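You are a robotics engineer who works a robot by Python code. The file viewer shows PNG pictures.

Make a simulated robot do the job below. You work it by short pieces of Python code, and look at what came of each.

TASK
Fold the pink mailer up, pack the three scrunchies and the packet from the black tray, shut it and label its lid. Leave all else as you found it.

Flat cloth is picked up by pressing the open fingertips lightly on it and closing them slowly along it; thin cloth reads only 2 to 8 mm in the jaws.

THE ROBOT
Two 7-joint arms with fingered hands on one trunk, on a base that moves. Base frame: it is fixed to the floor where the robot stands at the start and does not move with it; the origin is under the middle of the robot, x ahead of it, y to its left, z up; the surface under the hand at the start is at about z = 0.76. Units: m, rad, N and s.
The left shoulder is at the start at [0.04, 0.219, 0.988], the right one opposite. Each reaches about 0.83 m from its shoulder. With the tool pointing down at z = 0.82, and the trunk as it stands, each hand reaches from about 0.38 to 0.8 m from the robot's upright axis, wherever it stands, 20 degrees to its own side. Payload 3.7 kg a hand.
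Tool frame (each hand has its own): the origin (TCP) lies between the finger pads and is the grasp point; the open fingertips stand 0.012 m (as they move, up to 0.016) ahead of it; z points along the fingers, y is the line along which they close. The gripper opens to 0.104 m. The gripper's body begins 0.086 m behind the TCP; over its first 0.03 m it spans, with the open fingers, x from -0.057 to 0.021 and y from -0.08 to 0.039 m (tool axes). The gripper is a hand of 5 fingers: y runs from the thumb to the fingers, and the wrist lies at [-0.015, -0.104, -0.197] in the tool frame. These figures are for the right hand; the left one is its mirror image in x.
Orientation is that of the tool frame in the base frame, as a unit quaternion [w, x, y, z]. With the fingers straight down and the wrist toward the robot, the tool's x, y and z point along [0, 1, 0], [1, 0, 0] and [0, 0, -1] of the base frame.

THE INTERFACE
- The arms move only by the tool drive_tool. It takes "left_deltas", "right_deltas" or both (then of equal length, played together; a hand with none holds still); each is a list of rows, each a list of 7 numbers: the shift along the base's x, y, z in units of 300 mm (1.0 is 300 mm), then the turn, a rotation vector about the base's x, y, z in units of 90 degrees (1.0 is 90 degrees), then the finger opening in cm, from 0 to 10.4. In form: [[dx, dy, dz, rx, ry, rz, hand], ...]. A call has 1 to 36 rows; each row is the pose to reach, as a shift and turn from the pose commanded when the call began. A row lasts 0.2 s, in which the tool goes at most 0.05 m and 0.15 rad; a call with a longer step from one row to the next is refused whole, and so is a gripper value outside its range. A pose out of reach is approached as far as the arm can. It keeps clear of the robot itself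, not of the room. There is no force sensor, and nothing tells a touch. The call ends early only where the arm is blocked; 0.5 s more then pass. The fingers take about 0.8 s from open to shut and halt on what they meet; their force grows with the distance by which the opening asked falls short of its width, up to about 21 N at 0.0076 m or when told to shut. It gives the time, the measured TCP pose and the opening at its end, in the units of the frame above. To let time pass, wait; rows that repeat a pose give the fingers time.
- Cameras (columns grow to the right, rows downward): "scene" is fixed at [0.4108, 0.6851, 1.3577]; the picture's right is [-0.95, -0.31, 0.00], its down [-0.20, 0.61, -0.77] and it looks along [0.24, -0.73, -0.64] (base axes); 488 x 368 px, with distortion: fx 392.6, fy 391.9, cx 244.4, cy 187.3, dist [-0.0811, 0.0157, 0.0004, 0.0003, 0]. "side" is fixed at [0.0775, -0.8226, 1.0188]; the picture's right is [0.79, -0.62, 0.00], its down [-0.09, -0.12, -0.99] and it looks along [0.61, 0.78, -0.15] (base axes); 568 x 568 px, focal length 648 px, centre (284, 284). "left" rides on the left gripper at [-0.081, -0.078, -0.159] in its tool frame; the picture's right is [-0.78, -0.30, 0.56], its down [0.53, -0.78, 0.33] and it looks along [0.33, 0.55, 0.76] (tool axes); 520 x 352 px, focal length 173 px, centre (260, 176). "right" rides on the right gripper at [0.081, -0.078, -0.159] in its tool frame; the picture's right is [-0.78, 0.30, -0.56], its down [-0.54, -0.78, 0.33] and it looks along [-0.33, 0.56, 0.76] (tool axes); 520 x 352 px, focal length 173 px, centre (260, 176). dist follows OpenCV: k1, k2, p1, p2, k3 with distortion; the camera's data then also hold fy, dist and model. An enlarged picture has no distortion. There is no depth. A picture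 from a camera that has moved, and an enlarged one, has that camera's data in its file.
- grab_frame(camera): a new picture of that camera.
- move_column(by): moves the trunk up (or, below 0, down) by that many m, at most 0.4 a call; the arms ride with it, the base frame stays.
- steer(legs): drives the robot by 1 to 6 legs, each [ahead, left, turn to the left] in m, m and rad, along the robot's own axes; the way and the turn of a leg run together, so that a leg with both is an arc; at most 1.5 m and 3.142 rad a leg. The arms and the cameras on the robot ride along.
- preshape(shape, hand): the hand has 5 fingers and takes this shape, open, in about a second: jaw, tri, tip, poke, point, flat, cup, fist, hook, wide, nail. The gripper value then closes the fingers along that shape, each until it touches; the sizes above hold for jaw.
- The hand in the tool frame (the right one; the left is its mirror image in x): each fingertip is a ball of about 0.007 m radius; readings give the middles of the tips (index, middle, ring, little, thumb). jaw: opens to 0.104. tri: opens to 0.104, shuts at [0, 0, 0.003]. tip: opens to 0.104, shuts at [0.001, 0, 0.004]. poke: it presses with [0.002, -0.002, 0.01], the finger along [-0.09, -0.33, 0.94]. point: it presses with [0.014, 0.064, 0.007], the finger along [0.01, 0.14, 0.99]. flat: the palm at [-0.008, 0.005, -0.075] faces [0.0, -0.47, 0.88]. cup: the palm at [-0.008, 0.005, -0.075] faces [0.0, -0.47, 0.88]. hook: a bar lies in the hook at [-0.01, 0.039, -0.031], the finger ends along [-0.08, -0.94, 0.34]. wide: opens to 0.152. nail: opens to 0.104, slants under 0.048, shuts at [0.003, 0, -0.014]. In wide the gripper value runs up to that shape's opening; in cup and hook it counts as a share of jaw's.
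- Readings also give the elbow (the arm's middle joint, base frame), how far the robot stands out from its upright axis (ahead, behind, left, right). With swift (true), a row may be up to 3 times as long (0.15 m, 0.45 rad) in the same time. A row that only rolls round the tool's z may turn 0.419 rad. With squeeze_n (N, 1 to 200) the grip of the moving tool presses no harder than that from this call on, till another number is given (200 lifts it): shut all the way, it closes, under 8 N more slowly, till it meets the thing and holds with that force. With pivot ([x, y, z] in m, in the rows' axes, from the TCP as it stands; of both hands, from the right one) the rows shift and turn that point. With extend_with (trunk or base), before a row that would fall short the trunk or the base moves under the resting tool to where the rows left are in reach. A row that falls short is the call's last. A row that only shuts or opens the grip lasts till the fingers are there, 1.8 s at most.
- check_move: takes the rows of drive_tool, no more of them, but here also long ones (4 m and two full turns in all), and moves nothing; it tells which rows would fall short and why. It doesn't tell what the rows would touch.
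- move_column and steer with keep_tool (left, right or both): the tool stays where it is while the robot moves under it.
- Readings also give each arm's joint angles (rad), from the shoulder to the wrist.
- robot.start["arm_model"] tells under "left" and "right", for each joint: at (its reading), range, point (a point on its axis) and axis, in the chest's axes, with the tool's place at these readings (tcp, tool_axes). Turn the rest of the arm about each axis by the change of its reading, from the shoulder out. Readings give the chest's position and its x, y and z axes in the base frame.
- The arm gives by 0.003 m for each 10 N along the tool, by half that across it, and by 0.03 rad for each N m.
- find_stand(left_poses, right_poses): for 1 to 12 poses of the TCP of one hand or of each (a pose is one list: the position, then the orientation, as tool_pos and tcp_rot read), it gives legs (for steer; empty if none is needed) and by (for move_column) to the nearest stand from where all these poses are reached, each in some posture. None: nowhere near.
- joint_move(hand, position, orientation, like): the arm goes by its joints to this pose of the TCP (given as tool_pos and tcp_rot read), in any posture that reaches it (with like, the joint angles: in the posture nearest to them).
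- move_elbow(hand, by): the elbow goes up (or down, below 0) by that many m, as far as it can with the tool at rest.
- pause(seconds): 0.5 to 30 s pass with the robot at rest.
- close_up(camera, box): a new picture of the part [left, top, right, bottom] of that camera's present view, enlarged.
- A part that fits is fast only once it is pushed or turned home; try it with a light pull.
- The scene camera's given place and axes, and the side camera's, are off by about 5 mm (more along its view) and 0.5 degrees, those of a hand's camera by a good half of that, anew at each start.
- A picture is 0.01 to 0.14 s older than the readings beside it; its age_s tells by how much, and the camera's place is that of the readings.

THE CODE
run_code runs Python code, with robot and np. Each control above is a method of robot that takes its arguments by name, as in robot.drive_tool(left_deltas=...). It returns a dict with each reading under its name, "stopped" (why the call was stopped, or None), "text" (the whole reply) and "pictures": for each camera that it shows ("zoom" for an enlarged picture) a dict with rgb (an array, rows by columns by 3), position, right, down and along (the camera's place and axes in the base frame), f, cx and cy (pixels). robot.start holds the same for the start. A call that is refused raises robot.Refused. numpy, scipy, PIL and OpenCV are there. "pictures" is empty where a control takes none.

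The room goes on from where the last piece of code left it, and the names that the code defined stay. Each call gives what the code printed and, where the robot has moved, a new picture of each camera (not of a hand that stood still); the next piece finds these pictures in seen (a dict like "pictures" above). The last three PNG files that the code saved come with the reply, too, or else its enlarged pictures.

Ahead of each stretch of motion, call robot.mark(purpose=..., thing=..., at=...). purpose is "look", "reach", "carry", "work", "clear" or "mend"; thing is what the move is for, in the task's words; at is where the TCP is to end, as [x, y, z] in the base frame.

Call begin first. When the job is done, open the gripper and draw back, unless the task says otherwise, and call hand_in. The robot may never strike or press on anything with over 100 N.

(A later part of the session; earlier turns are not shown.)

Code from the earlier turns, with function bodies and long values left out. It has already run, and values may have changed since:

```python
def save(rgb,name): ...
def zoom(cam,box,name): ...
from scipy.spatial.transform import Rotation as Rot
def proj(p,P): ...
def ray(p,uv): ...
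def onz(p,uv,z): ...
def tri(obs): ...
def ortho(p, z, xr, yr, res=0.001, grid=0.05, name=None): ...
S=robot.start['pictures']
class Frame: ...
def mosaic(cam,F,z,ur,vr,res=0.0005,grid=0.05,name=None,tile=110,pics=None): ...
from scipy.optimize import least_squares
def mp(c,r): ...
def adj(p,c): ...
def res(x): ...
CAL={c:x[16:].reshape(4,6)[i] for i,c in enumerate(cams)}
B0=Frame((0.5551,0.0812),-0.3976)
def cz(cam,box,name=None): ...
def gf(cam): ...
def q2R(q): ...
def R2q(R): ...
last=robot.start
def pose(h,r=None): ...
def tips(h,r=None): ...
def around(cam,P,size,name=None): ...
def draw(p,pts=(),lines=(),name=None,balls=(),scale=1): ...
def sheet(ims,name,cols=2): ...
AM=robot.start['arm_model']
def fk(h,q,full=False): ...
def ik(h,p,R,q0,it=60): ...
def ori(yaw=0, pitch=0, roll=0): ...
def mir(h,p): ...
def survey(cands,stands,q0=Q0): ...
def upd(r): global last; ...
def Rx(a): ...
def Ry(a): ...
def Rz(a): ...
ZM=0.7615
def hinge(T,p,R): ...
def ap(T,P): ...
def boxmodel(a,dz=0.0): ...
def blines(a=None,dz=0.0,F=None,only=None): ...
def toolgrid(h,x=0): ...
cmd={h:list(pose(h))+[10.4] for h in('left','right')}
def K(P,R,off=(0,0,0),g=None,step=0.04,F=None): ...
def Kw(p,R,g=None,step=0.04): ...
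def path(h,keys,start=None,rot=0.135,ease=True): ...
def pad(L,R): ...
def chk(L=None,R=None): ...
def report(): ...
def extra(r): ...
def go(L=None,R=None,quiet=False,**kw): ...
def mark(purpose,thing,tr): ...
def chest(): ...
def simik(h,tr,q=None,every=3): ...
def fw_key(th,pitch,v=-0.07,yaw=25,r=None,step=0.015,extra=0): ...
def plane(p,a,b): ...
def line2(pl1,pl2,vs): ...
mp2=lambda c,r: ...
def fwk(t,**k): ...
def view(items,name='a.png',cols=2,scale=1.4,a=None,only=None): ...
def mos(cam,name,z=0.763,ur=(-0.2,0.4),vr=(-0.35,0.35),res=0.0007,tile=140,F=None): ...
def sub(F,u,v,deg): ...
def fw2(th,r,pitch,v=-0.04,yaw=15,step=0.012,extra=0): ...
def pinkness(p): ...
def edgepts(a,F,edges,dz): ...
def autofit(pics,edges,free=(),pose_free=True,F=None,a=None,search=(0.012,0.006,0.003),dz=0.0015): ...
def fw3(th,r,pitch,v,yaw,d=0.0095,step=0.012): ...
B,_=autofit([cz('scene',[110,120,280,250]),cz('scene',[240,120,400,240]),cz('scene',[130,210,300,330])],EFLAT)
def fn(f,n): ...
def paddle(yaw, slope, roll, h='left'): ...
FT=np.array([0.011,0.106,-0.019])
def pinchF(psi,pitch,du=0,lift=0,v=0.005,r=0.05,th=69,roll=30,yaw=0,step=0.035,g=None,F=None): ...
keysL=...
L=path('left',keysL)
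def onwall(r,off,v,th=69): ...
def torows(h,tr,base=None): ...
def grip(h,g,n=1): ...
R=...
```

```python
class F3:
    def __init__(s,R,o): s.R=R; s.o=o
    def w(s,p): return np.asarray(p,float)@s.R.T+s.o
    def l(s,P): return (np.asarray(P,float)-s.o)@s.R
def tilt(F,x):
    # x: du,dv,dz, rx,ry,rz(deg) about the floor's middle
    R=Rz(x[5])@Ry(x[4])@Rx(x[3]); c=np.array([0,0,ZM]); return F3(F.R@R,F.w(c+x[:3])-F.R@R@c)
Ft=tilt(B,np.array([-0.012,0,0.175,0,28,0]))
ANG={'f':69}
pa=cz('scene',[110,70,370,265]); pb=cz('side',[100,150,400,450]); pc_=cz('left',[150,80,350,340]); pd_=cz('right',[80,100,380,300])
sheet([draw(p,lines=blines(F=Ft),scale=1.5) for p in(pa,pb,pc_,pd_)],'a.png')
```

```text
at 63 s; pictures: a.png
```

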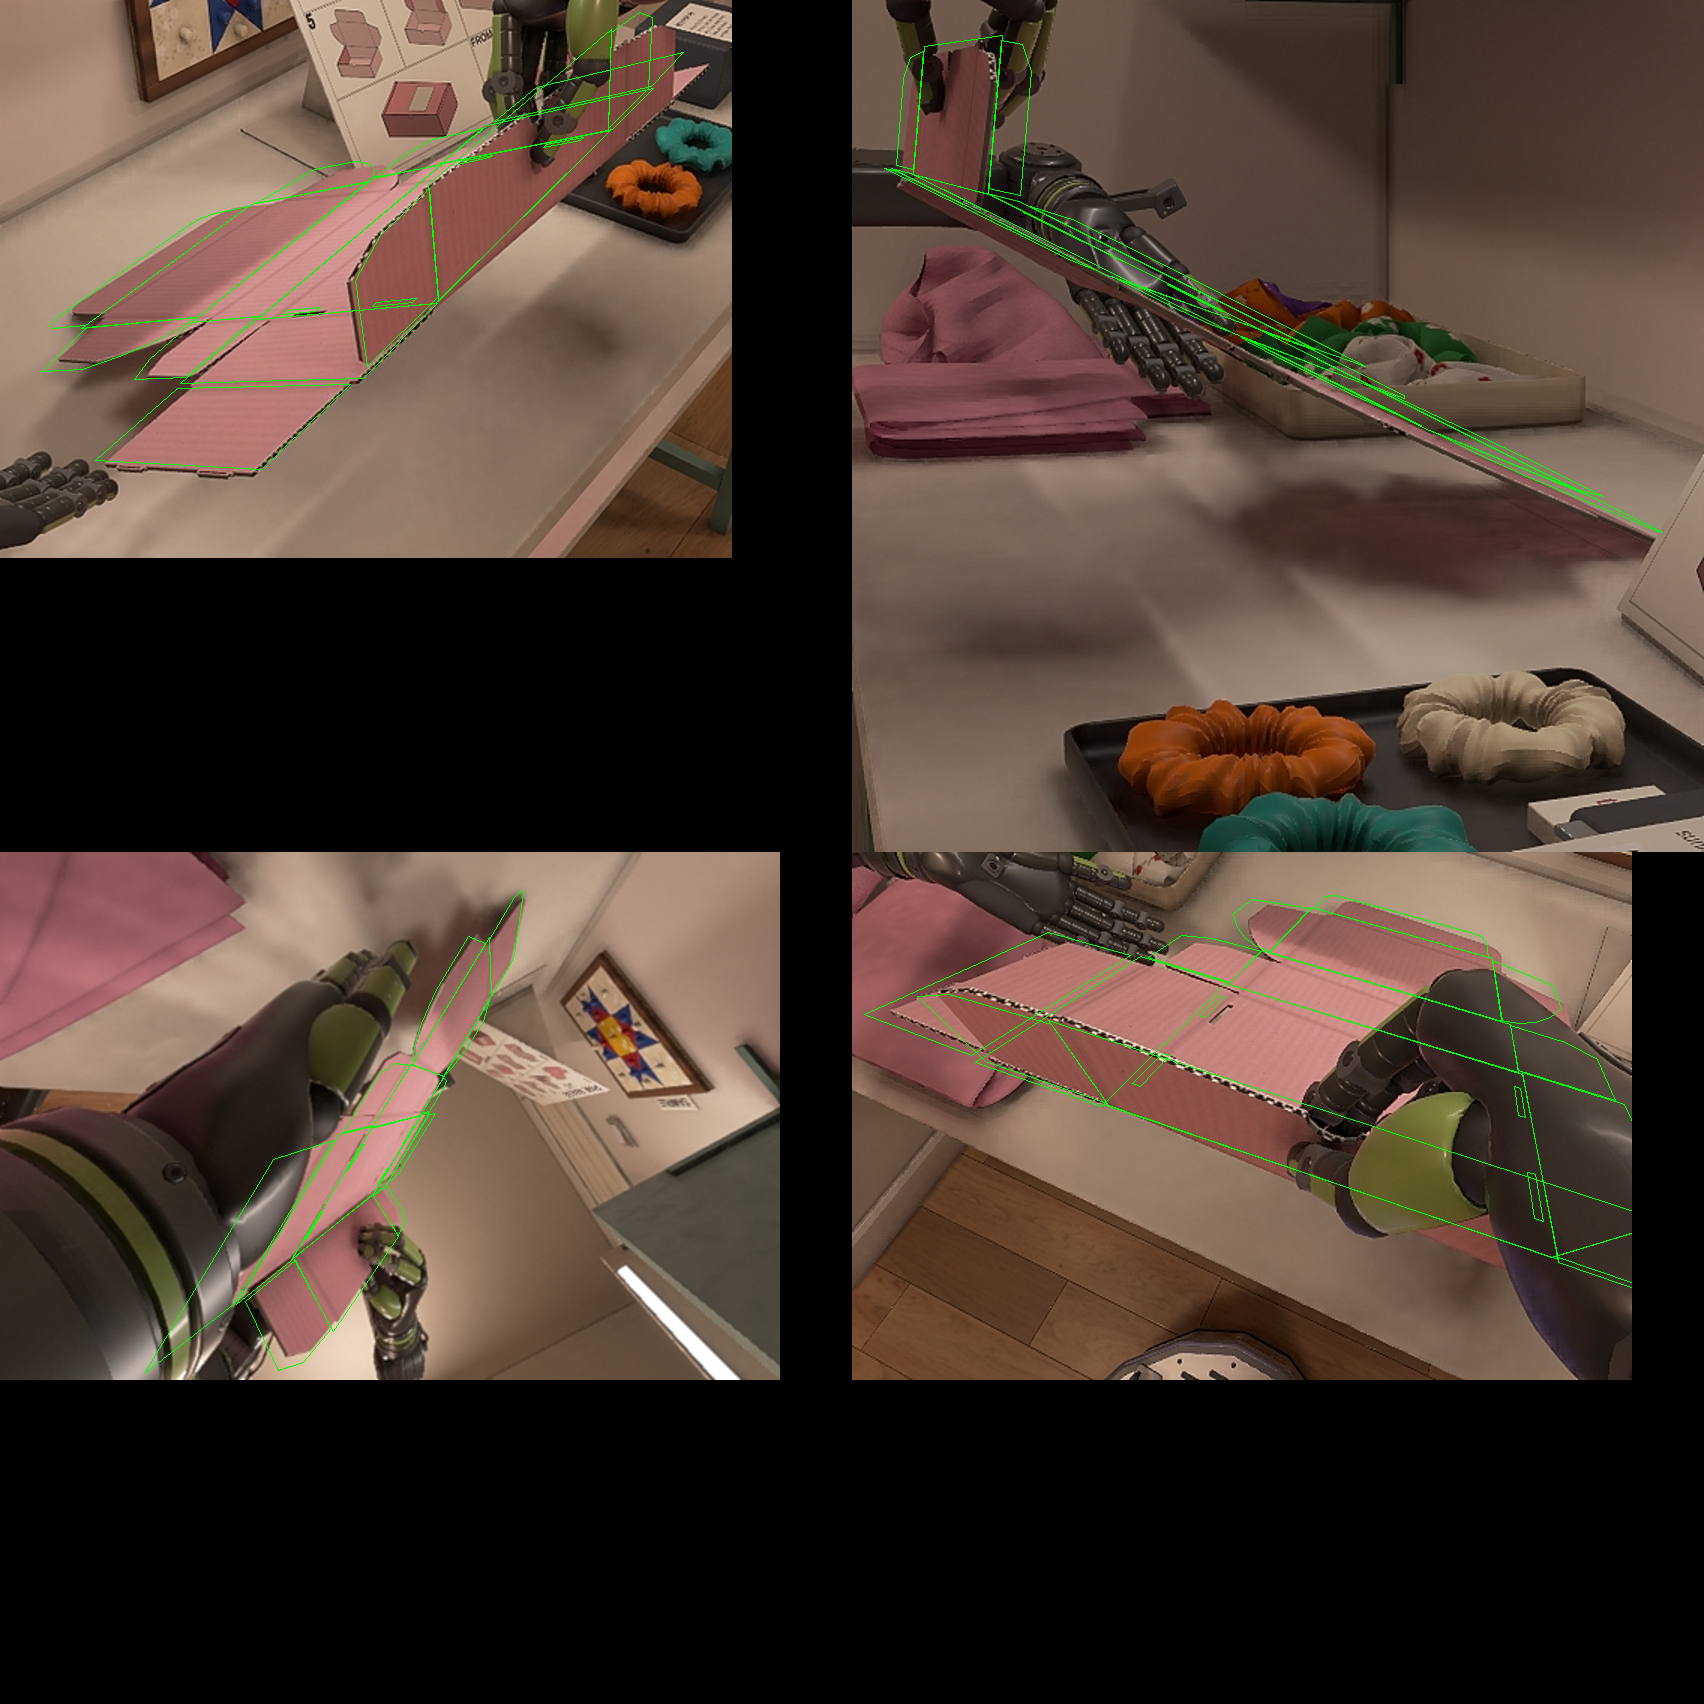

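```python
def mpt(a,panel,uv,dz=0.0): return ap(boxmodel(a)[panel][0],[uv[0],uv[1],dz])
def manfit(F,x0,a0,free,obs,extra=None,dof=(0,1,2,3,4,5),prior=None):
    x0=np.array(x0,float); dof=list(dof)
    def un(y):
        x=x0.copy(); x[dof]=y[:len(dof)]; a=dict(a0); a.update({k:y[len(dof)+i] for i,k in enumerate(free)}); return x,a
    def rs(y):
        x,a=un(y); FF=tilt(F,x); M=boxmodel(a); r=[]
        for p,uv,pan,pt in obs:
            P=FF.w(ap(M[pan][0],[pt[0],pt[1],0])); r+=list((proj(p,P)-np.array(uv))*((P-p['position'])@p['along'])/p['f']*1000)
        if extra: r+=list(extra(FF,a,M))
        r+=[(a[k]-a0.get(k,0))/(prior or {}).get(k,40) for k in free]
        return np.array(r)
    s=least_squares(rs,np.r_[x0[dof],[a0.get(k,0) for k in free]],x_scale=np.r_[[0.001 if d<3 else 0.3 for d in dof],np.ones(len(free))])
    x,a=un(s.x); print('x',np.round(x,4),{k:round(float(a[k]),1) for k in free},'res mm',np.round(s.fun[:2*len(obs)],1)); return x,a
s_=1.5
ob=[(pa,np.array(uv)/s_,pan,pt) for uv,pan,pt in[((105,466),'iL',(0.0707,0.2735)),((252,474),'iL',(-0.0707,0.2735)),((60,358),'dL',(0.269,0.1735)),((709,65),'iR',(-0.0707,-0.2735)),((361,360),'efL',(-0.079,0.1887)),((674,33),'efR',(-0.1332,-0.1887)),((147,372),'ebL',(0.1332,0.1887)),((349,284),'efL',(-0.1332,0.1887))]]+[(pd_,np.array((40,160))/s_,'iL',(-0.0707,0.2735))]
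def ex(FF,a,M): return np.r_[(FF.w(ap(M['f'][0],[-0.126,0.005,0]))-pose('right')[0])*400,[(FF.w(ap(M['t'][0],[0.369,v,0]))[2]-0.7615)*500 for v in(-0.085,0.085)]]
x,a=manfit(B,[-0.012,0,0.175,0,28,0],ANG,['f','b','l','t'],ob,ex,prior={'b':3,'l':3,'t':2})
Ft=tilt(B,x)
sheet([draw(p,lines=blines(a,F=Ft),scale=1.3) for p in(pa,pb,pc_,pd_)],'a.png')
M=boxmodel(a)
for k in('b','ebL','dL','t'): print(k,B.l(Ft.w(M[k][1])))
print(B.l(tips('left')))
```

```text
x [-0.0202 -0.0065  0.1651 -0.0901 30.9864 -3.3168] {'f': 67.1, 'b': 9.1, 'l': -4.7, 't': -0.4} res mm [ 0.  -2.3 -0.3 -3.2 -0.4  0.1  0.4  0.4  1.1  5.3 -0.9 -2.1 -0.   2.1  0.6  0.3 -0.  -1.5]
b [[ 0.0382 -0.1266  0.8876]
 [ 0.1068 -0.1306  0.8601]
 [ 0.1201  0.1021  0.8597]
 [ 0.0515  0.106   0.8873]
 [ 0.0382 -0.1266  0.8876]]
ebL [[0.0543 0.1059 0.8862]
 [0.0584 0.1779 0.8861]
 [0.1086 0.175  0.8659]
 [0.1186 0.1497 0.8614]
 [0.1187 0.1021 0.8603]
 [0.0543 0.1059 0.8862]]
dL [[0.1219 0.0947 0.8586]
 [0.1259 0.1092 0.8571]
 [0.1367 0.1256 0.8521]
 [0.1555 0.1416 0.8432]
 [0.1814 0.1556 0.8306]
 [0.2296 0.1528 0.8065]
 [0.2474 0.0875 0.7959]
 [0.1219 0.0947 0.8586]]
t [[ 0.2414 -0.1268  0.7931]
 [ 0.286  -0.1294  0.7704]
 [ 0.2979 -0.1231  0.7645]
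 [ 0.304  -0.1104  0.7618]
 [ 0.3137  0.0593  0.7616]
 [ 0.3091  0.0726  0.7643]
 [ 0.2979  0.0803  0.7701]
 [ 0.2534  0.0828  0.7928]
 [ 0.2414 -0.1268  0.7931]]
[[0.1483 0.2498 0.8213]
 [0.1283 0.2362 0.8145]
 [0.1062 0.2384 0.8199]
 [0.0811 0.252  0.838 ]
 [0.1696 0.2901 0.8493]]
at 63 s; pictures: a.png
```

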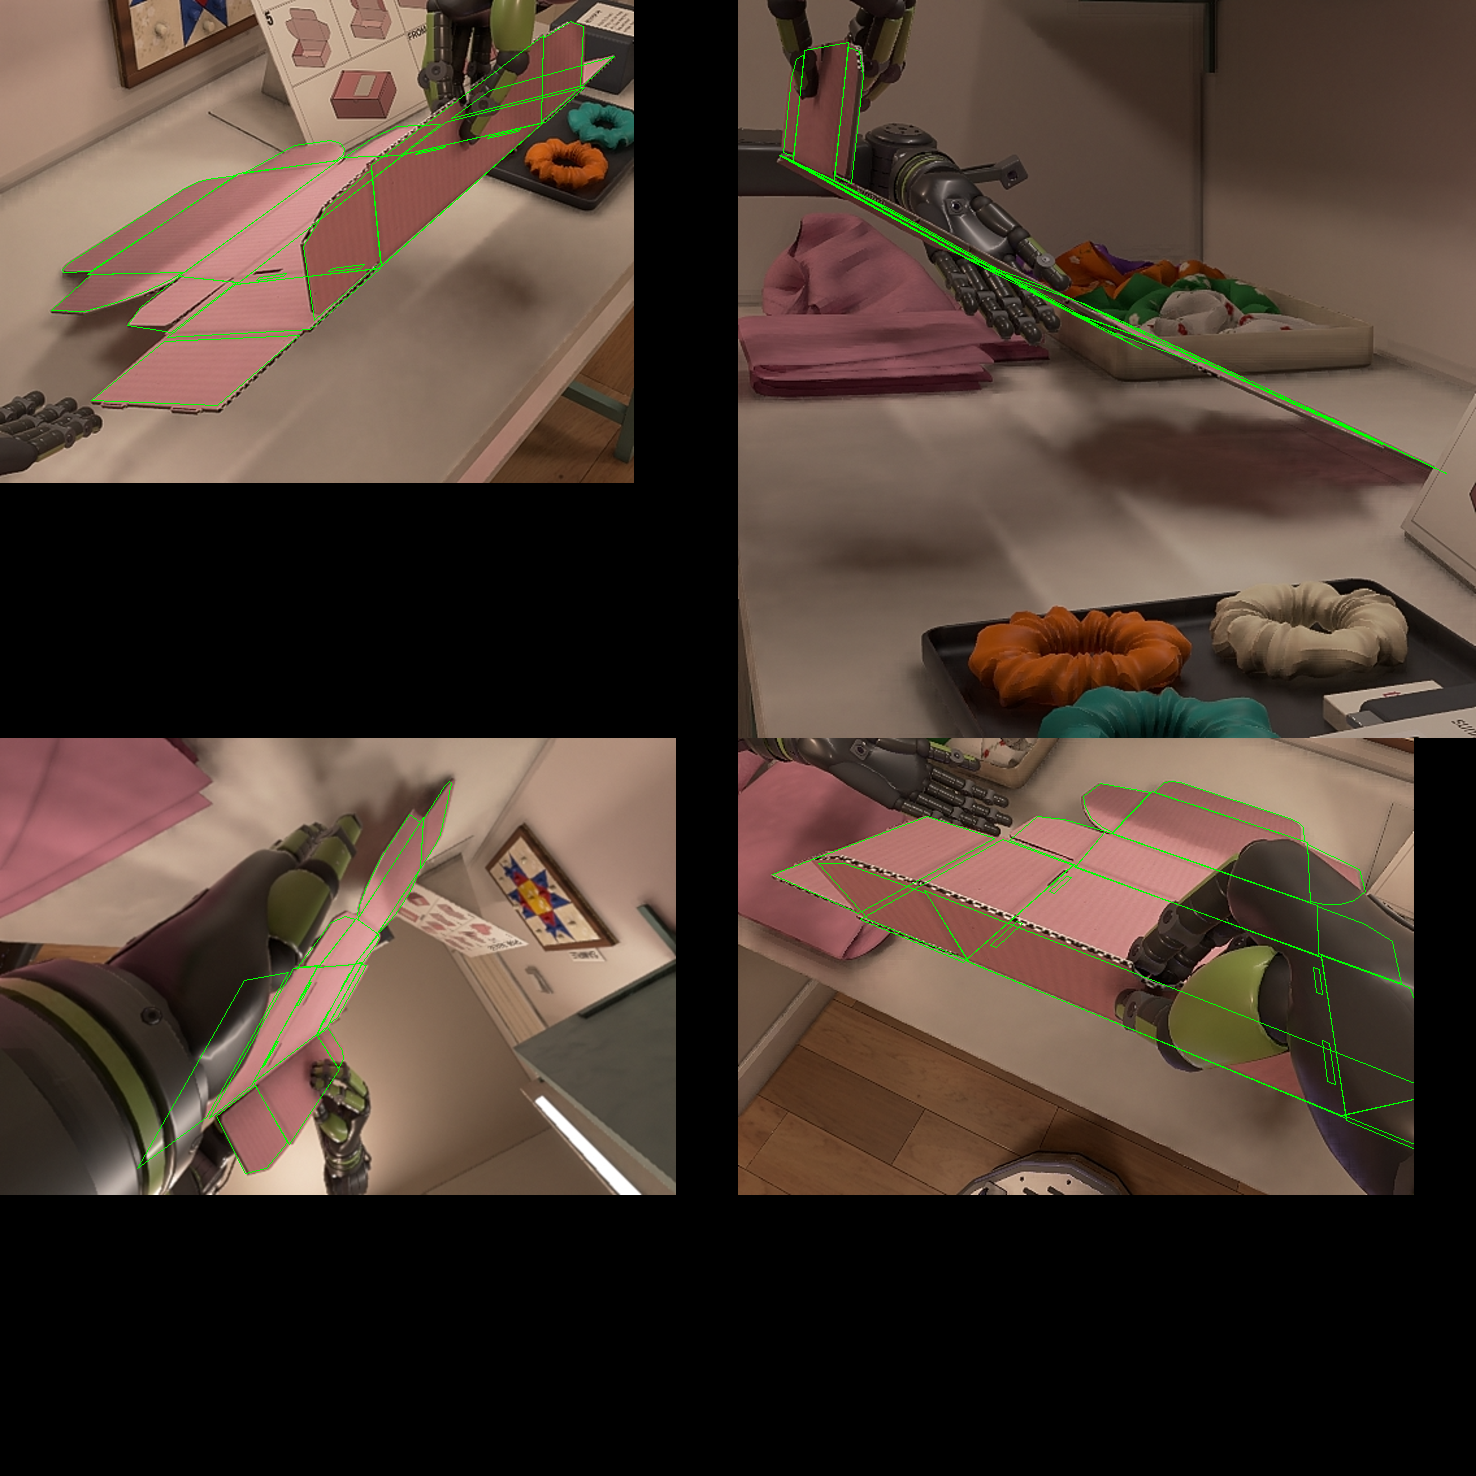

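```python
FT=np.array([0.0119,0.104,-0.018])
CAMT={'left':np.array([-0.081,-0.078,-0.159]),'right':np.array([0.081,-0.078,-0.159])}
B2=sub(B,-0.080,-0.003,-3.3); print(B0.l(B2.o),np.degrees(B2.th-B0.th))
# wooden tray corner and cloth corner
sd=gf('side')
print('tray corner',B0.l(tri([(sd,(255,290)),(adj(S['scene'],CAL['scene']),(91,236))])[0]),'cloth',B0.l(tri([(sd,(204,297)),(adj(S['scene'],CAL['scene']),(131,273))])[0]))
def show(h,tr,F=B0,every=3):
    for i in list(range(0,len(tr),every))+[len(tr)-1]:
        p,R,g=tr[i]; print(i,'tcp',np.round(F.l(p),3),'cam',np.round(F.l(p+R@CAMT[h]),3),'wrist',np.round(F.l(p+R@mir(h,[-0.015,-0.104,-0.197])),3))
L=path('left',[K([0.125,0.17,0.787],paddle(-83,35,-5),FT,step=0.025),K([0.129,0.082,0.776],paddle(-88,33,-10),FT,step=0.02)])
show('left',L,every=2)
p,Rr,_=L[-1]; print(B.l(np.array(last['left_fingertips'])@Rr.T+p))
R=path('right',[pinchF(32,-2,-0.055,0.24,step=0.02)]); 
r=chk(L,R)
```

```text
[-0.058  -0.0136  0.    ] 4.192048228394751
tray corner [0.1984 0.2995 0.7955] cloth [0.0844 0.2957 0.7824]
0 tcp [0.123 0.261 0.91 ] cam [0.142 0.454 0.918] wrist [0.037 0.466 0.928]
2 tcp [0.133 0.214 0.885] cam [0.158 0.407 0.876] wrist [0.053 0.422 0.889]
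4 tcp [0.145 0.17  0.876] cam [0.173 0.362 0.861] wrist [0.069 0.38  0.877]
6 tcp [0.155 0.138 0.873] cam [0.185 0.329 0.854] wrist [0.082 0.349 0.872]
6 tcp [0.155 0.138 0.873] cam [0.185 0.329 0.854] wrist [0.082 0.349 0.872]
[[0.1515 0.095  0.7761]
 [0.1299 0.0823 0.7736]
 [0.1089 0.0869 0.7813]
 [0.0873 0.1047 0.8001]
 [0.1787 0.1367 0.7954]]
7 rows; every row is in reach
left fingertips at the last pose, as now bent (base frame): [[0.744, 0.124, 0.778], [0.72, 0.117, 0.775], [0.701, 0.128, 0.783], [0.684, 0.151, 0.802], [0.78, 0.158, 0.797]]
right fingertips at the last pose, as now bent (base frame): [[0.463, 0.116, 1.05], [0.459, 0.102, 1.041], [0.454, 0.086, 1.036], [0.449, 0.068, 1.04], [0.45, 0.114, 1.05]]
at 63 s; pictures: scene, side
```

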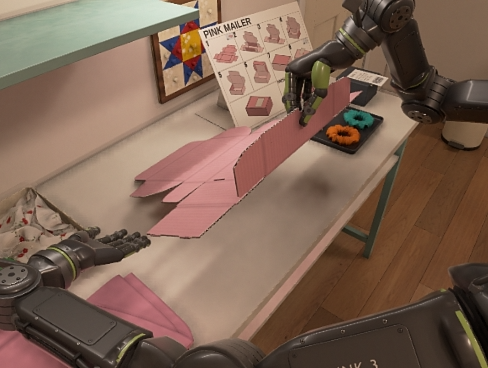

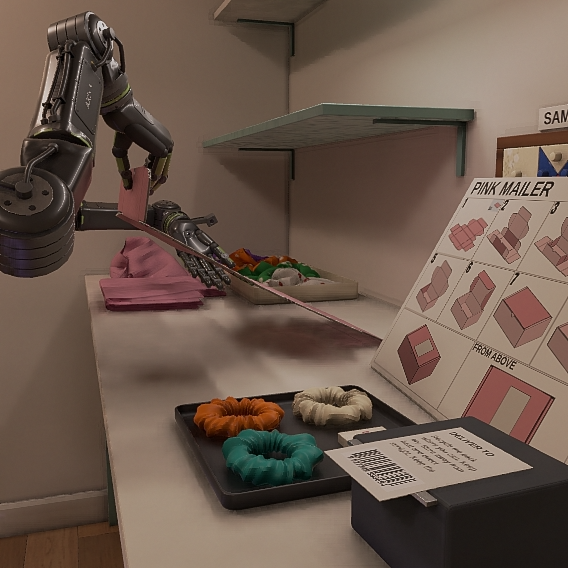

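```python
L=path('left',[K([0.118,0.18,0.79],paddle(-84,35,-5),FT,step=0.02),K([0.112,0.082,0.777],paddle(-89,33,-10),FT,step=0.02)])
R=path('right',[pinchF(32,-2,-0.0455,0.24,step=0.015)])
mark('reach','under the lid of the pink mailer',L)
go(L,R)
x2=x+np.array([-0.043,0,0.026,0,3.5,0]); a2=dict(a,b=3,l=1,t=0)
Ft=tilt(B,x2)
pa=cz('scene',[90,90,350,285]); pb=cz('side',[100,150,400,450]); pc_=cz('left',[150,80,350,340])
sheet([draw(p,lines=blines(a2,F=Ft),scale=1.3) for p in(pa,pb)],'a.png')
```

```text
>> left joints allow a turn about the tool's z of: [2.269, 0.0]
  >> right joints allow a turn about the tool's z of: [2.443, -4.014]
left tcp [0.1348 0.1179 0.8728] err mm [ 0.5 -0.9 -1.3] rot [-0.002 -0.006 -0.001] w 0.096 q [ 0.94  0.44 -0.65  0.58  2.23 -1.38  1.56] elb [-0.19  0.34  0.94]
right tcp [-0.1116  0.0036  1.0502] err mm [ 0.4 -1.4 -0.4] rot [ 0.     0.002 -0.002] w 0.0 q [ 1.25  0.38 -0.74  2.14  1.07 -1.76  1.44] elb [-0.24 -0.32  1.02]
at 65 s; pictures: scene, right, left, side, a.png
```

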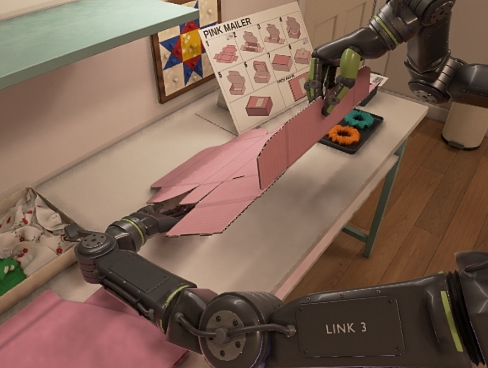

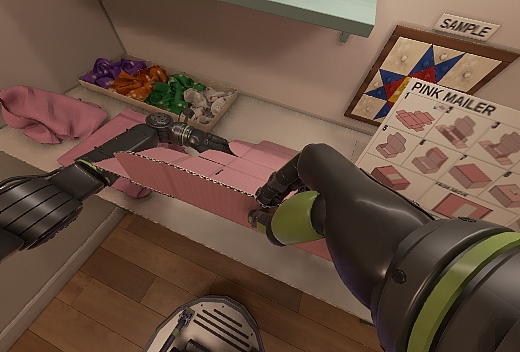

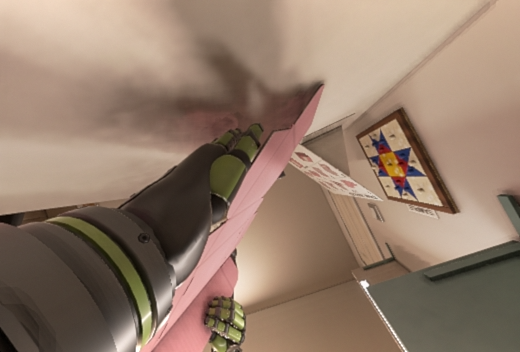

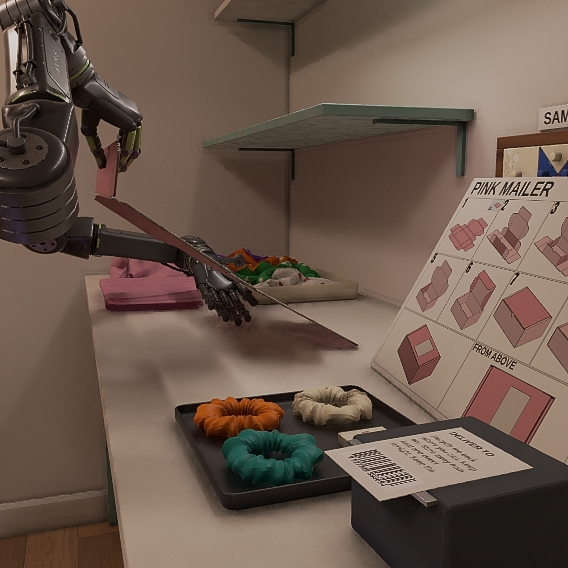

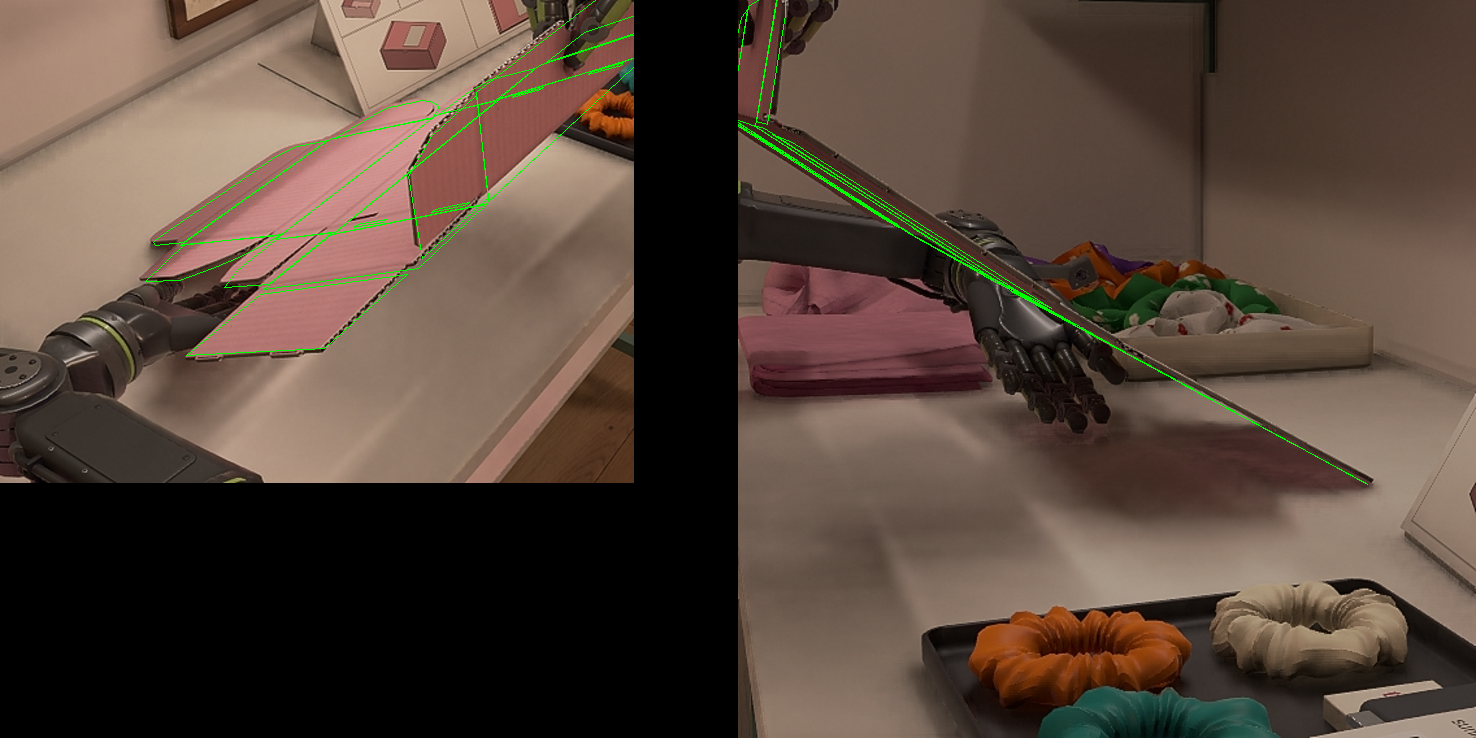

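```python
L=path('left',[K([0.124,0.082,0.7775],paddle(-90,33,-2),FT,step=0.004)])
R=path('right',[pinchF(20,2,-0.066,0.165,step=0.028),pinchF(7,13,-0.079,0.10,step=0.028),pinchF(-4,23,-0.083,0.05,step=0.025),pinchF(-13,31,-0.079,0.004,step=0.015)])
r=chk(L,R)
assert 'every row' in r['text']
mark('carry','set the pink mailer down with its lid on the left hand',R)
go(L,R)
x2=np.array([-0.082,-0.003,0.02,0,-13,-3.3]); a2={'f':69,'b':2}
Ft=tilt(B,x2)
pa=cz('scene',[130,110,400,310]); pb=cz('side',[40,150,400,450]); pc_=cz('right',[0,30,400,330]); pd_=gf('left')
sheet([draw(p,lines=blines(a2,F=Ft),scale=1.3) for p in(pa,pb,pc_,pd_)],'a.png')
```

```text
11 rows; left hand would fall short: row 5, 6, 7, 8, 9, 10, 11 (row 5: the arm is stretched; short by 0.003 m and 0.035 rad; the last pose is in reach with the trunk moved by -0.05 m; with extend_with the robot looks for a place from which the rows are in reach)
right hand would fall short: row 6, 7, 8, 9, 10 (row 6: joint 4 at its end (1 is at the shoulder); short by 0.029 m and 0.087 rad; another posture of the arm reaches the last pose; with extend_with the robot looks for a place from which the rows are in reach)
left fingertips at the last pose, as now bent (base frame): [[0.74, 0.123, 0.782], [0.715, 0.119, 0.777], [0.697, 0.132, 0.782], [0.681, 0.157, 0.799], [0.777, 0.153, 0.805]]
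right fingertips at the last pose, as now bent (base frame): [[0.404, 0.131, 0.808], [0.405, 0.117, 0.801], [0.402, 0.1, 0.796], [0.395, 0.083, 0.799], [0.393, 0.129, 0.801]]
Traceback (most recent call last):
  File "code44", line 5, in <module>
    assert 'every row' in r['text']
           ^^^^^^^^^^^^^^^^^^^^^^^^
AssertionError
at 65 s; pictures: scene, side
```

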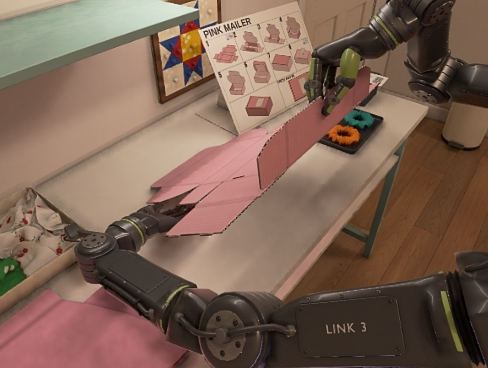

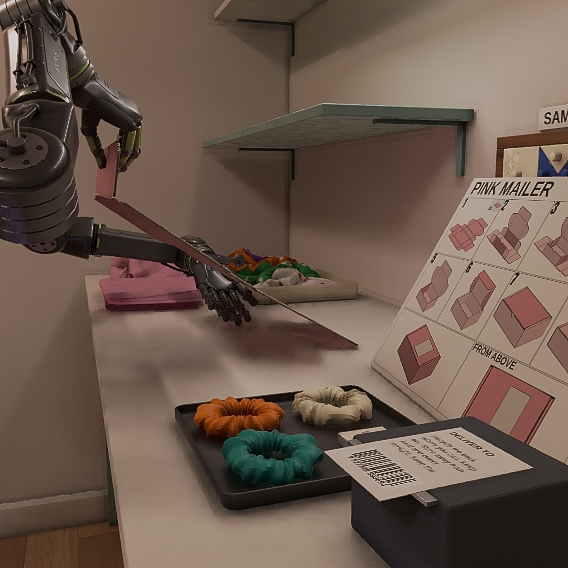

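```python
def wdist(h,tr,turn=0,fw=0,dz=0):
    c,Rc=chest(); Rc2=Rz(turn)@Rc; c=c+Rc@np.array([fw,0,0])+[0,0,dz]
    sh=c+Rc2@np.array(AM[h]['point'][1]); W=[p+R@mir(h,[-0.015,-0.104,-0.197]) for p,R,g in tr]
    return np.round([np.linalg.norm(w-sh) for w in W],3)
def pad_key(th,r,v=0.097,yaw=-90,slope=35,roll=None,F=None,step=0.018,d=0.0105):
    t=np.radians(th); roll=th-12 if roll is None else roll
    return K([0.076+r*np.cos(t)+d*np.sin(t),v,ZM+r*np.sin(t)-d*np.cos(t)],paddle(yaw,slope,roll),FT,F=F,step=step)
Lf=path('left',[pad_key(t,r,yaw=y,F=B2) for t,r,y in((25,0.133,-86),(45,0.132,-86),(70,0.125,-90),(90,0.10,-97),(105,0.078,-99),(120,0.065,-97),(135,0.06,-93))],start=L[-1])
for turn in(0,-9):
    print(turn,wdist('left',L,turn),wdist('left',Lf,turn),wdist('right',R,turn))
print(wdist('left',[cmd['left']]),wdist('right',[cmd['right']]))
```

```text
0 [0.609 0.62 ] [0.621 0.621 0.619 0.614 0.608 0.603 0.598 0.592 0.585 0.581 0.578 0.575 0.571 0.566 0.561 0.549 0.536 0.517 0.506] [0.316 0.292 0.271 0.246 0.228 0.22  0.222 0.233 0.246 0.26  0.266]
-9 [0.581 0.592] [0.593 0.592 0.59  0.585 0.578 0.573 0.569 0.562 0.555 0.551 0.548 0.545 0.541 0.536 0.53  0.519 0.505 0.487 0.476] [0.348 0.325 0.304 0.279 0.26  0.251 0.251 0.259 0.27  0.282 0.287]
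[0.597] [0.33]
at 65 s; pictures: none, as the robot has not moved
```

```python
mark('carry','set the pink mailer down with its lid on the left hand',R)
r=upd(robot.steer(legs=[[0,0,-0.16]],keep_tool='both')); extra(r); report(); print(r['robot x, y, heading'],r['chest position'])
R=path('right',[pinchF(20,0,-0.066,0.165,step=0.028),pinchF(7,9,-0.079,0.10,step=0.028),pinchF(-4,20,-0.083,0.05,step=0.025),pinchF(-13,30,-0.079,0.004,step=0.015)])
r=chk(L,R)
```

```text
>> cut short: leg 1
left tcp [0.1354 0.1186 0.8722] err mm [ 1.1 -0.2 -1.9] rot [-0.    -0.006 -0.001] w 0.096 q [ 0.94  0.44 -0.65  0.59  2.23 -1.38  1.56] elb [-0.2   0.35  0.94]
right tcp [-0.1115  0.0034  1.0504] err mm [ 0.4 -1.6 -0.2] rot [ 0.     0.002 -0.002] w 0.0 q [ 1.25  0.38 -0.74  2.14  1.07 -1.76  1.44] elb [-0.24 -0.32  1.02]
[0.0832, 0.2481, -0.387] [0.085, 0.2506, 1.098]
11 rows; left hand would fall short: row 2, 3, 4, 5, 6, 7, 8, 9, 10, 11 (row 2: the arm is stretched; short by 0.003 m and 0.035 rad; the last pose is in reach with the trunk moved by -0.05 m; with extend_with the robot looks for a place from which the rows are in reach)
right hand would fall short: row 6, 7, 8 (row 6: joint 4 at its end (1 is at the shoulder); short by 0.01 m and 0.035 rad; another posture of the arm reaches the last pose; with extend_with the robot looks for a place from which the rows are in reach)
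left fingertips at the last pose, as now bent (base frame): [[0.741, 0.122, 0.781], [0.716, 0.118, 0.776], [0.698, 0.131, 0.781], [0.682, 0.156, 0.798], [0.778, 0.152, 0.804]]
right fingertips at the last pose, as now bent (base frame): [[0.405, 0.13, 0.808], [0.405, 0.116, 0.801], [0.402, 0.099, 0.796], [0.395, 0.083, 0.798], [0.393, 0.128, 0.8]]
at 65 s; pictures: scene, side
```

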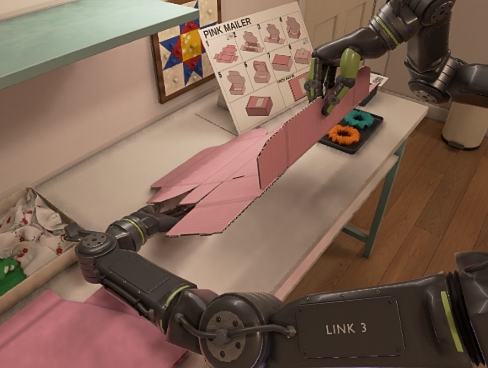

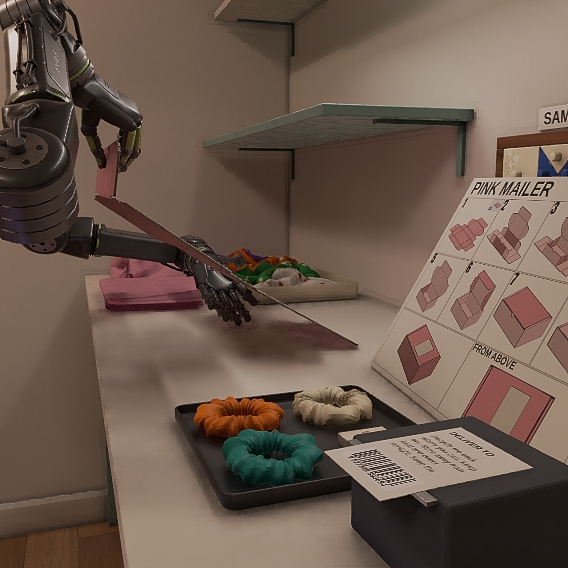

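```python
print(last['text'])
for yaw in(-86,-82,-78):
    for sl in (33,38):
        Lt=path('left',[K([0.124,0.082,0.7775],paddle(yaw,sl,-2),FT,step=0.004)])
        print(yaw,sl,wdist('left',Lt)[-1],robot.check_move(left_deltas=torows('left',Lt))['text'].split('\n')[0][:90])
```

```text
t: 65.2
left_tool_pos: [0.7362, 0.1516, 0.8722]
left_tcp_rot: [0.102, 0.021, -0.512, 0.853]
left_width: 0.096
left_shape: flat
left_fingertips: [[-0.0118, 0.0961, -0.025], [0.0106, 0.1059, -0.0192], [0.0318, 0.0983, -0.0234], [0.0534, 0.0746, -0.0338], [-0.0411, 0.057, -0.0468]]
left_joint angles: [0.939, 0.442, -0.651, 0.592, 2.232, -1.375, 1.564]
left_elbow: [0.4754, 0.4595, 0.9397]
right_tool_pos: [0.4676, 0.1056, 1.0504]
right_tcp_rot: [-0.171, 0.771, 0.581, 0.195]
right_width: 0.0
right_shape: jaw
right_fingertips: [[0.0053, 0.0034, 0.0036], [-0.0108, 0.0037, 0.0044], [-0.0283, 0.003, -0.0003], [-0.0416, 0.0018, -0.0123], [-0.0002, -0.0085, 0.0015]]
right_joint angles: [1.25, 0.377, -0.744, 2.142, 1.07, -1.758, 1.445]
right_elbow: [0.2622, -0.1748, 1.0192]
trunk travel left (down, up): [-0.336, 0.136]
robot x, y, heading: [0.0832, 0.2481, -0.387]
stands out: [0.678, 0.381, 0.424, 0.395]
chest position: [0.085, 0.2506, 1.098]
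chest axes: [[0.9228, -0.3854, -0.0025], [0.3854, 0.9228, -0.0007], [0.0026, -0.0003, 1.0]]
cut short: leg 1
-86 33 0.603 every row is in reach
-86 38 0.595 every row is in reach
-82 33 0.587 every row is in reach
-82 38 0.579 every row is in reach
-78 33 0.57 every row is in reach
-78 38 0.563 every row is in reach
at 65 s; pictures: scene, side
```

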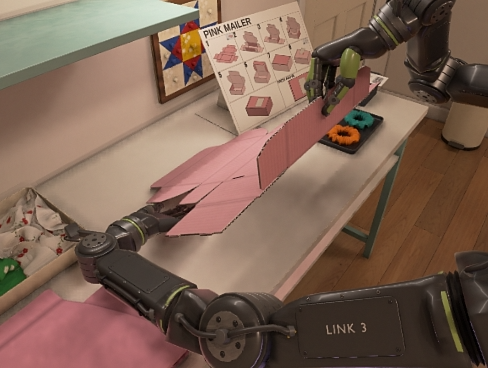

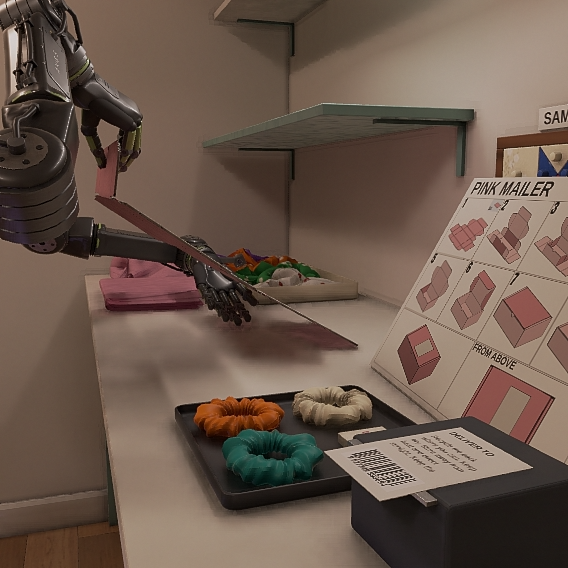

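```python
FT=np.array([0.0106,0.1059,-0.0192])
L=path('left',[K([0.129,0.082,0.7765],paddle(-84,35,-2),FT,step=0.004)])
R=path('right',[pinchF(20,-4,-0.066,0.165,step=0.028),pinchF(7,0,-0.078,0.10,step=0.028),pinchF(-4,11,-0.082,0.05,step=0.025),pinchF(-13,24,-0.079,0.004,step=0.015)])
r=chk(L,R); print(wdist('right',R))
assert 'every row' in r['text']
mark('carry','set the pink mailer down with its lid on the left hand',R)
go(L,R)
x2=np.array([-0.082,-0.003,0.02,0,-13,-3.3]); a2={'f':75,'b':2}
Ft=tilt(B,x2)
pa=cz('scene',[130,110,400,310]); pb=cz('side',[40,150,400,450]); pc_=cz('right',[0,30,400,330]); pd_=gf('left')
sheet([draw(p,lines=blines(a2,F=Ft),scale=1.3) for p in(pa,pb,pc_,pd_)],'a.png')
```

```text
11 rows; every row is in reach
left fingertips at the last pose, as now bent (base frame): [[0.744, 0.124, 0.783], [0.719, 0.117, 0.777], [0.7, 0.128, 0.783], [0.681, 0.151, 0.8], [0.777, 0.157, 0.807]]
right fingertips at the last pose, as now bent (base frame): [[0.405, 0.13, 0.807], [0.404, 0.116, 0.8], [0.401, 0.1, 0.795], [0.394, 0.083, 0.798], [0.392, 0.128, 0.801]]
[0.32  0.303 0.289 0.27  0.256 0.242 0.233 0.235 0.242 0.252 0.258]
  >> left joints allow a turn about the tool's z of: [2.094, -0.175]
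  >> right joints allow a turn about the tool's z of: [1.222, -4.538]
left tcp [0.1367 0.1133 0.8795] err mm [-1.9 -1.2  0.3] rot [-0.003 -0.006  0.001] w 0.0 q [ 0.94  0.45 -0.65  0.64  2.2  -1.32  1.49] elb [-0.19  0.35  0.94]
right tcp [-0.1836  0.0048  0.8072] err mm [-0.7 -0.2  0.2] rot [ 0.001  0.001 -0.005] w 0.0 q [ 0.37  0.7  -1.23  2.41 -0.34 -1.04  1.52] elb [-0.44 -0.38  0.86]
at 69 s; pictures: scene, right, left, side, a.png
```

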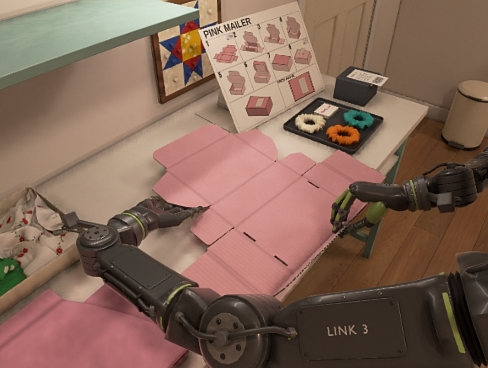

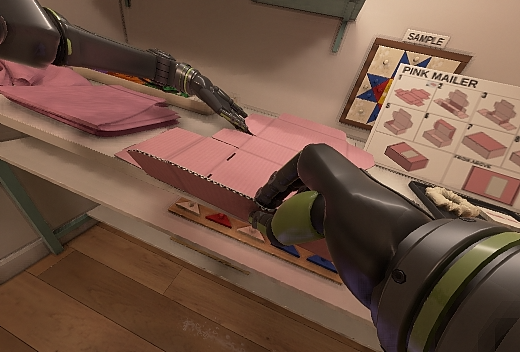

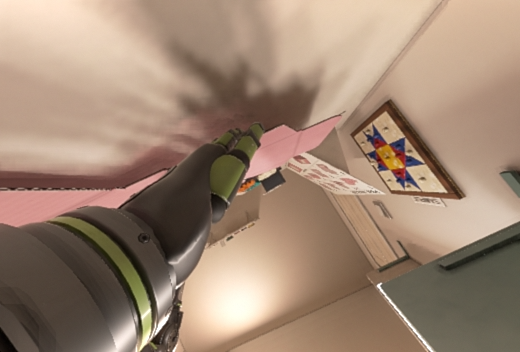

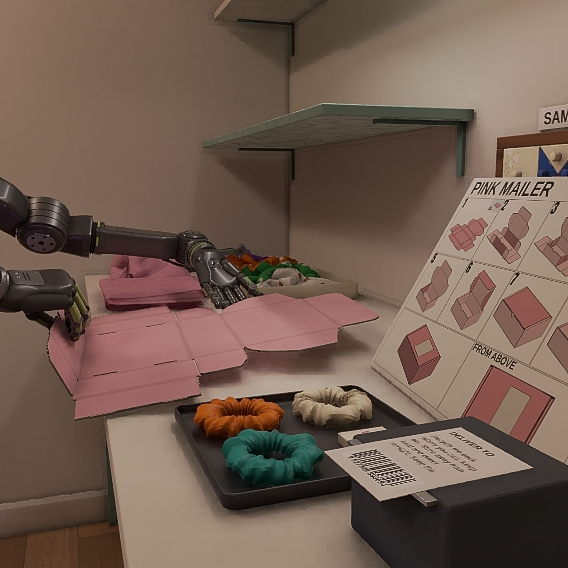

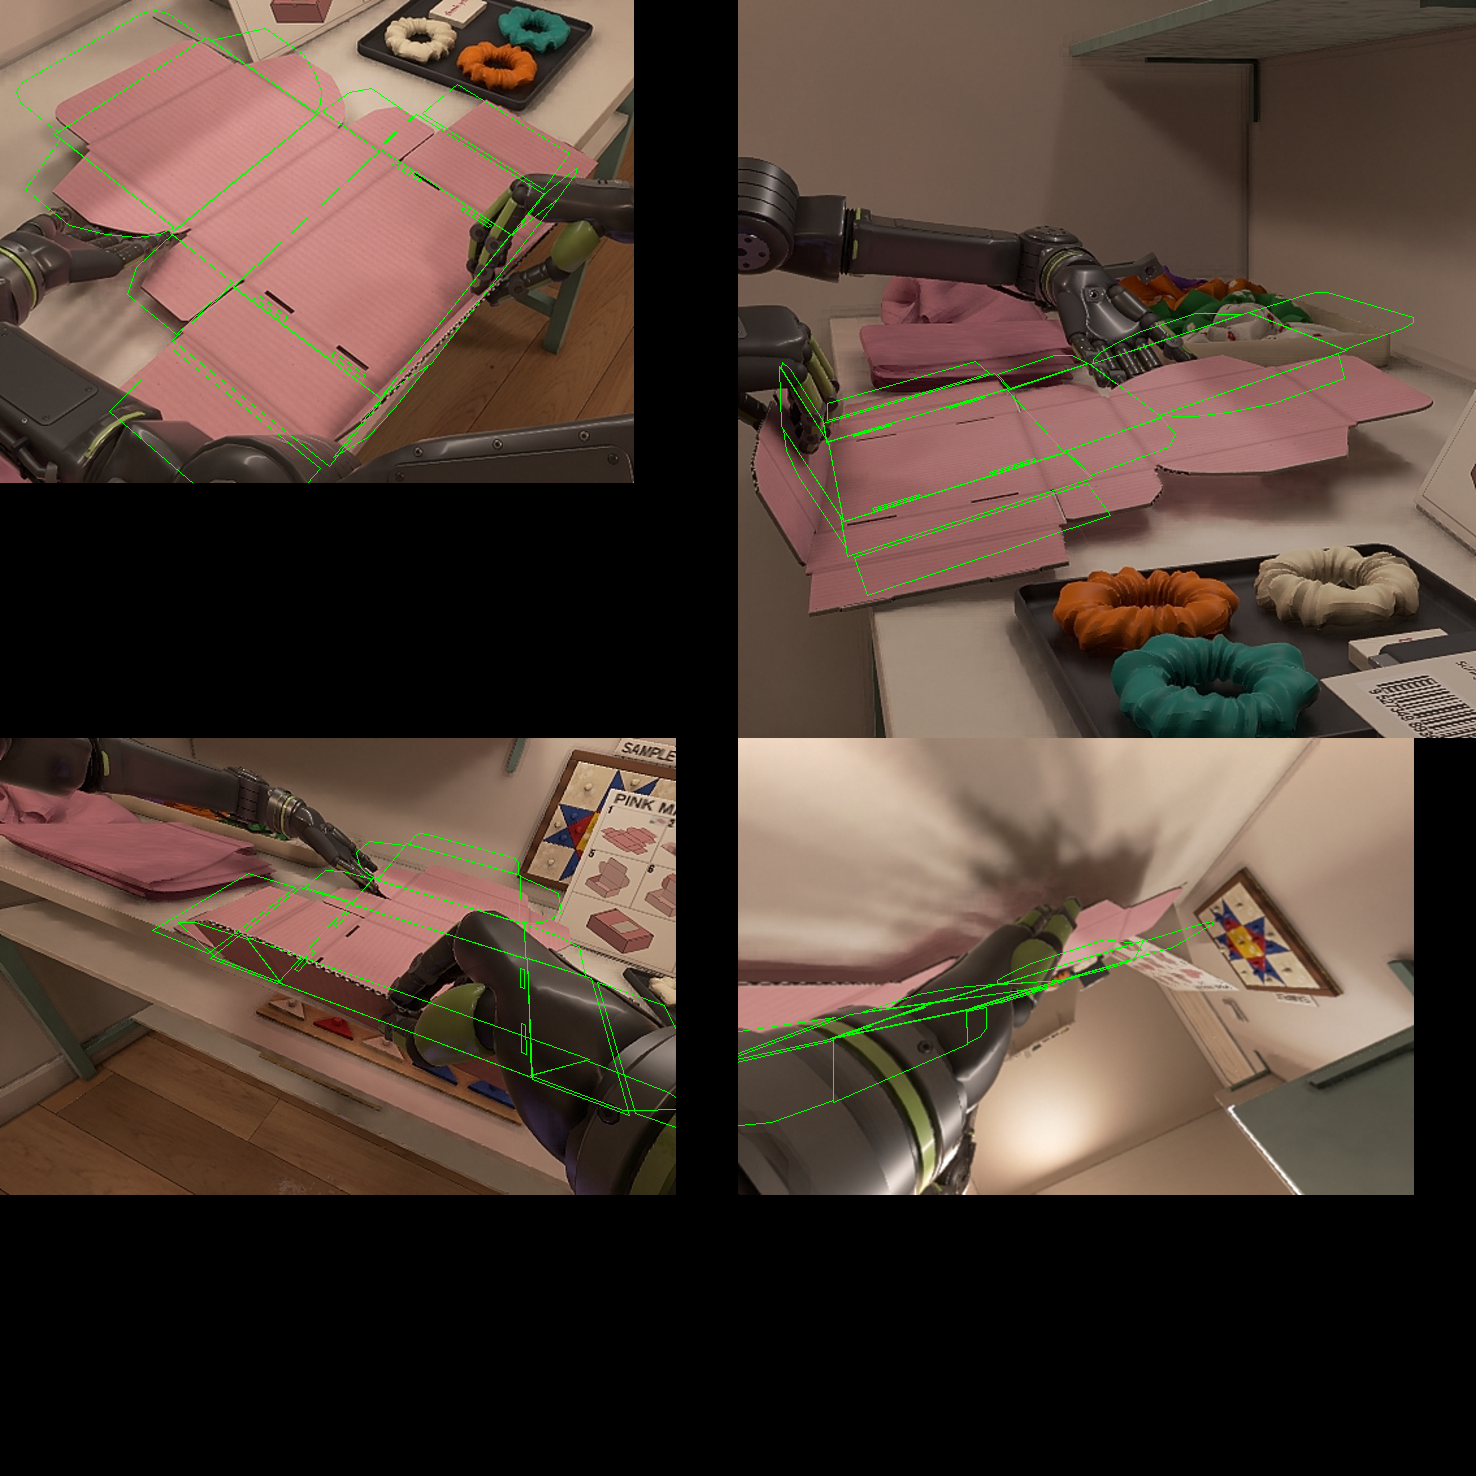

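```python
s_=1.3
ob=[(pa,np.array(uv)/s_,pan,pt) for uv,pan,pt in[((52,194),'dL',(0.269,0.1735)),((186,322),'ebL',(0.081,0.1887)),((140,286),'ebL',(0.1332,0.1887)),((485,100),'iR',(0.0707,-0.2735)),((598,163),'iR',(-0.0707,-0.2735)),((267,292),'floor',(0.056,0.113)),((366,368),'floor',(-0.056,0.113)),((240,62),'l',(0.3,-0.1093))]]
ob+=[(pb,np.array(uv)/s_,pan,pt) for uv,pan,pt in[((71,614),'iR',(-0.0707,-0.2735)),((330,566),'iR',(0.0707,-0.2735)),((611,454),'dR',(0.269,-0.1735)),((484,356),'dL',(0.269,0.1735))]]
x,a=manfit(B,[-0.083,-0.01,0.012,0,-8,-8],{'f':72},['f','b','l','dL'],ob,lambda FF,a,M:(FF.w(ap(M['f'][0],[-0.126,0.005,0]))-pose('right')[0])*300,prior={'b':5,'l':4,'dL':4})
Ft=tilt(B,x)
sheet([draw(p,lines=blines(a,F=Ft),scale=1.3) for p in(pa,pb)]+[draw(around('scene',tips('left')[1],100),lines=blines(a,F=Ft),scale=1.3),draw(around('left',tips('left')[0],120),scale=1.3)],'a.png')
Tl=boxmodel(a)['l'][0]; print(ap(np.linalg.inv(Tl),Ft.l(tips('left'))))
print('floor B0',B0.l(Ft.w(boxmodel(a)['floor'][1])))
```

```text
x [-0.0887 -0.0175  0.0114  0.7628 -6.454  -8.316 ] {'f': 69.7, 'b': 1.8, 'l': -1.1, 'dL': 2.6} res mm [ 1.4 -1.8 -2.1  0.5  0.7  0.2  0.6  0.6  0.7  0.5 -0.6 -0.8  1.7  0.2 -2.5 -0.4  0.6  0.2  1.2 -0.6 -2.7  0.2  0.5  1.4]
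[[ 0.2187  0.1434 -0.0204]
 [ 0.199   0.128  -0.0233]
 [ 0.1762  0.1291 -0.0151]
 [ 0.1541  0.143   0.0077]
 [ 0.2402  0.188   0.0007]]
floor B0 [[-0.1419 -0.1475  0.7628]
 [-0.1388  0.0914  0.7659]
 [ 0.0122  0.0893  0.783 ]
 [ 0.0092 -0.1497  0.7799]
 [-0.1419 -0.1475  0.7628]]
at 69 s; pictures: a.png
```

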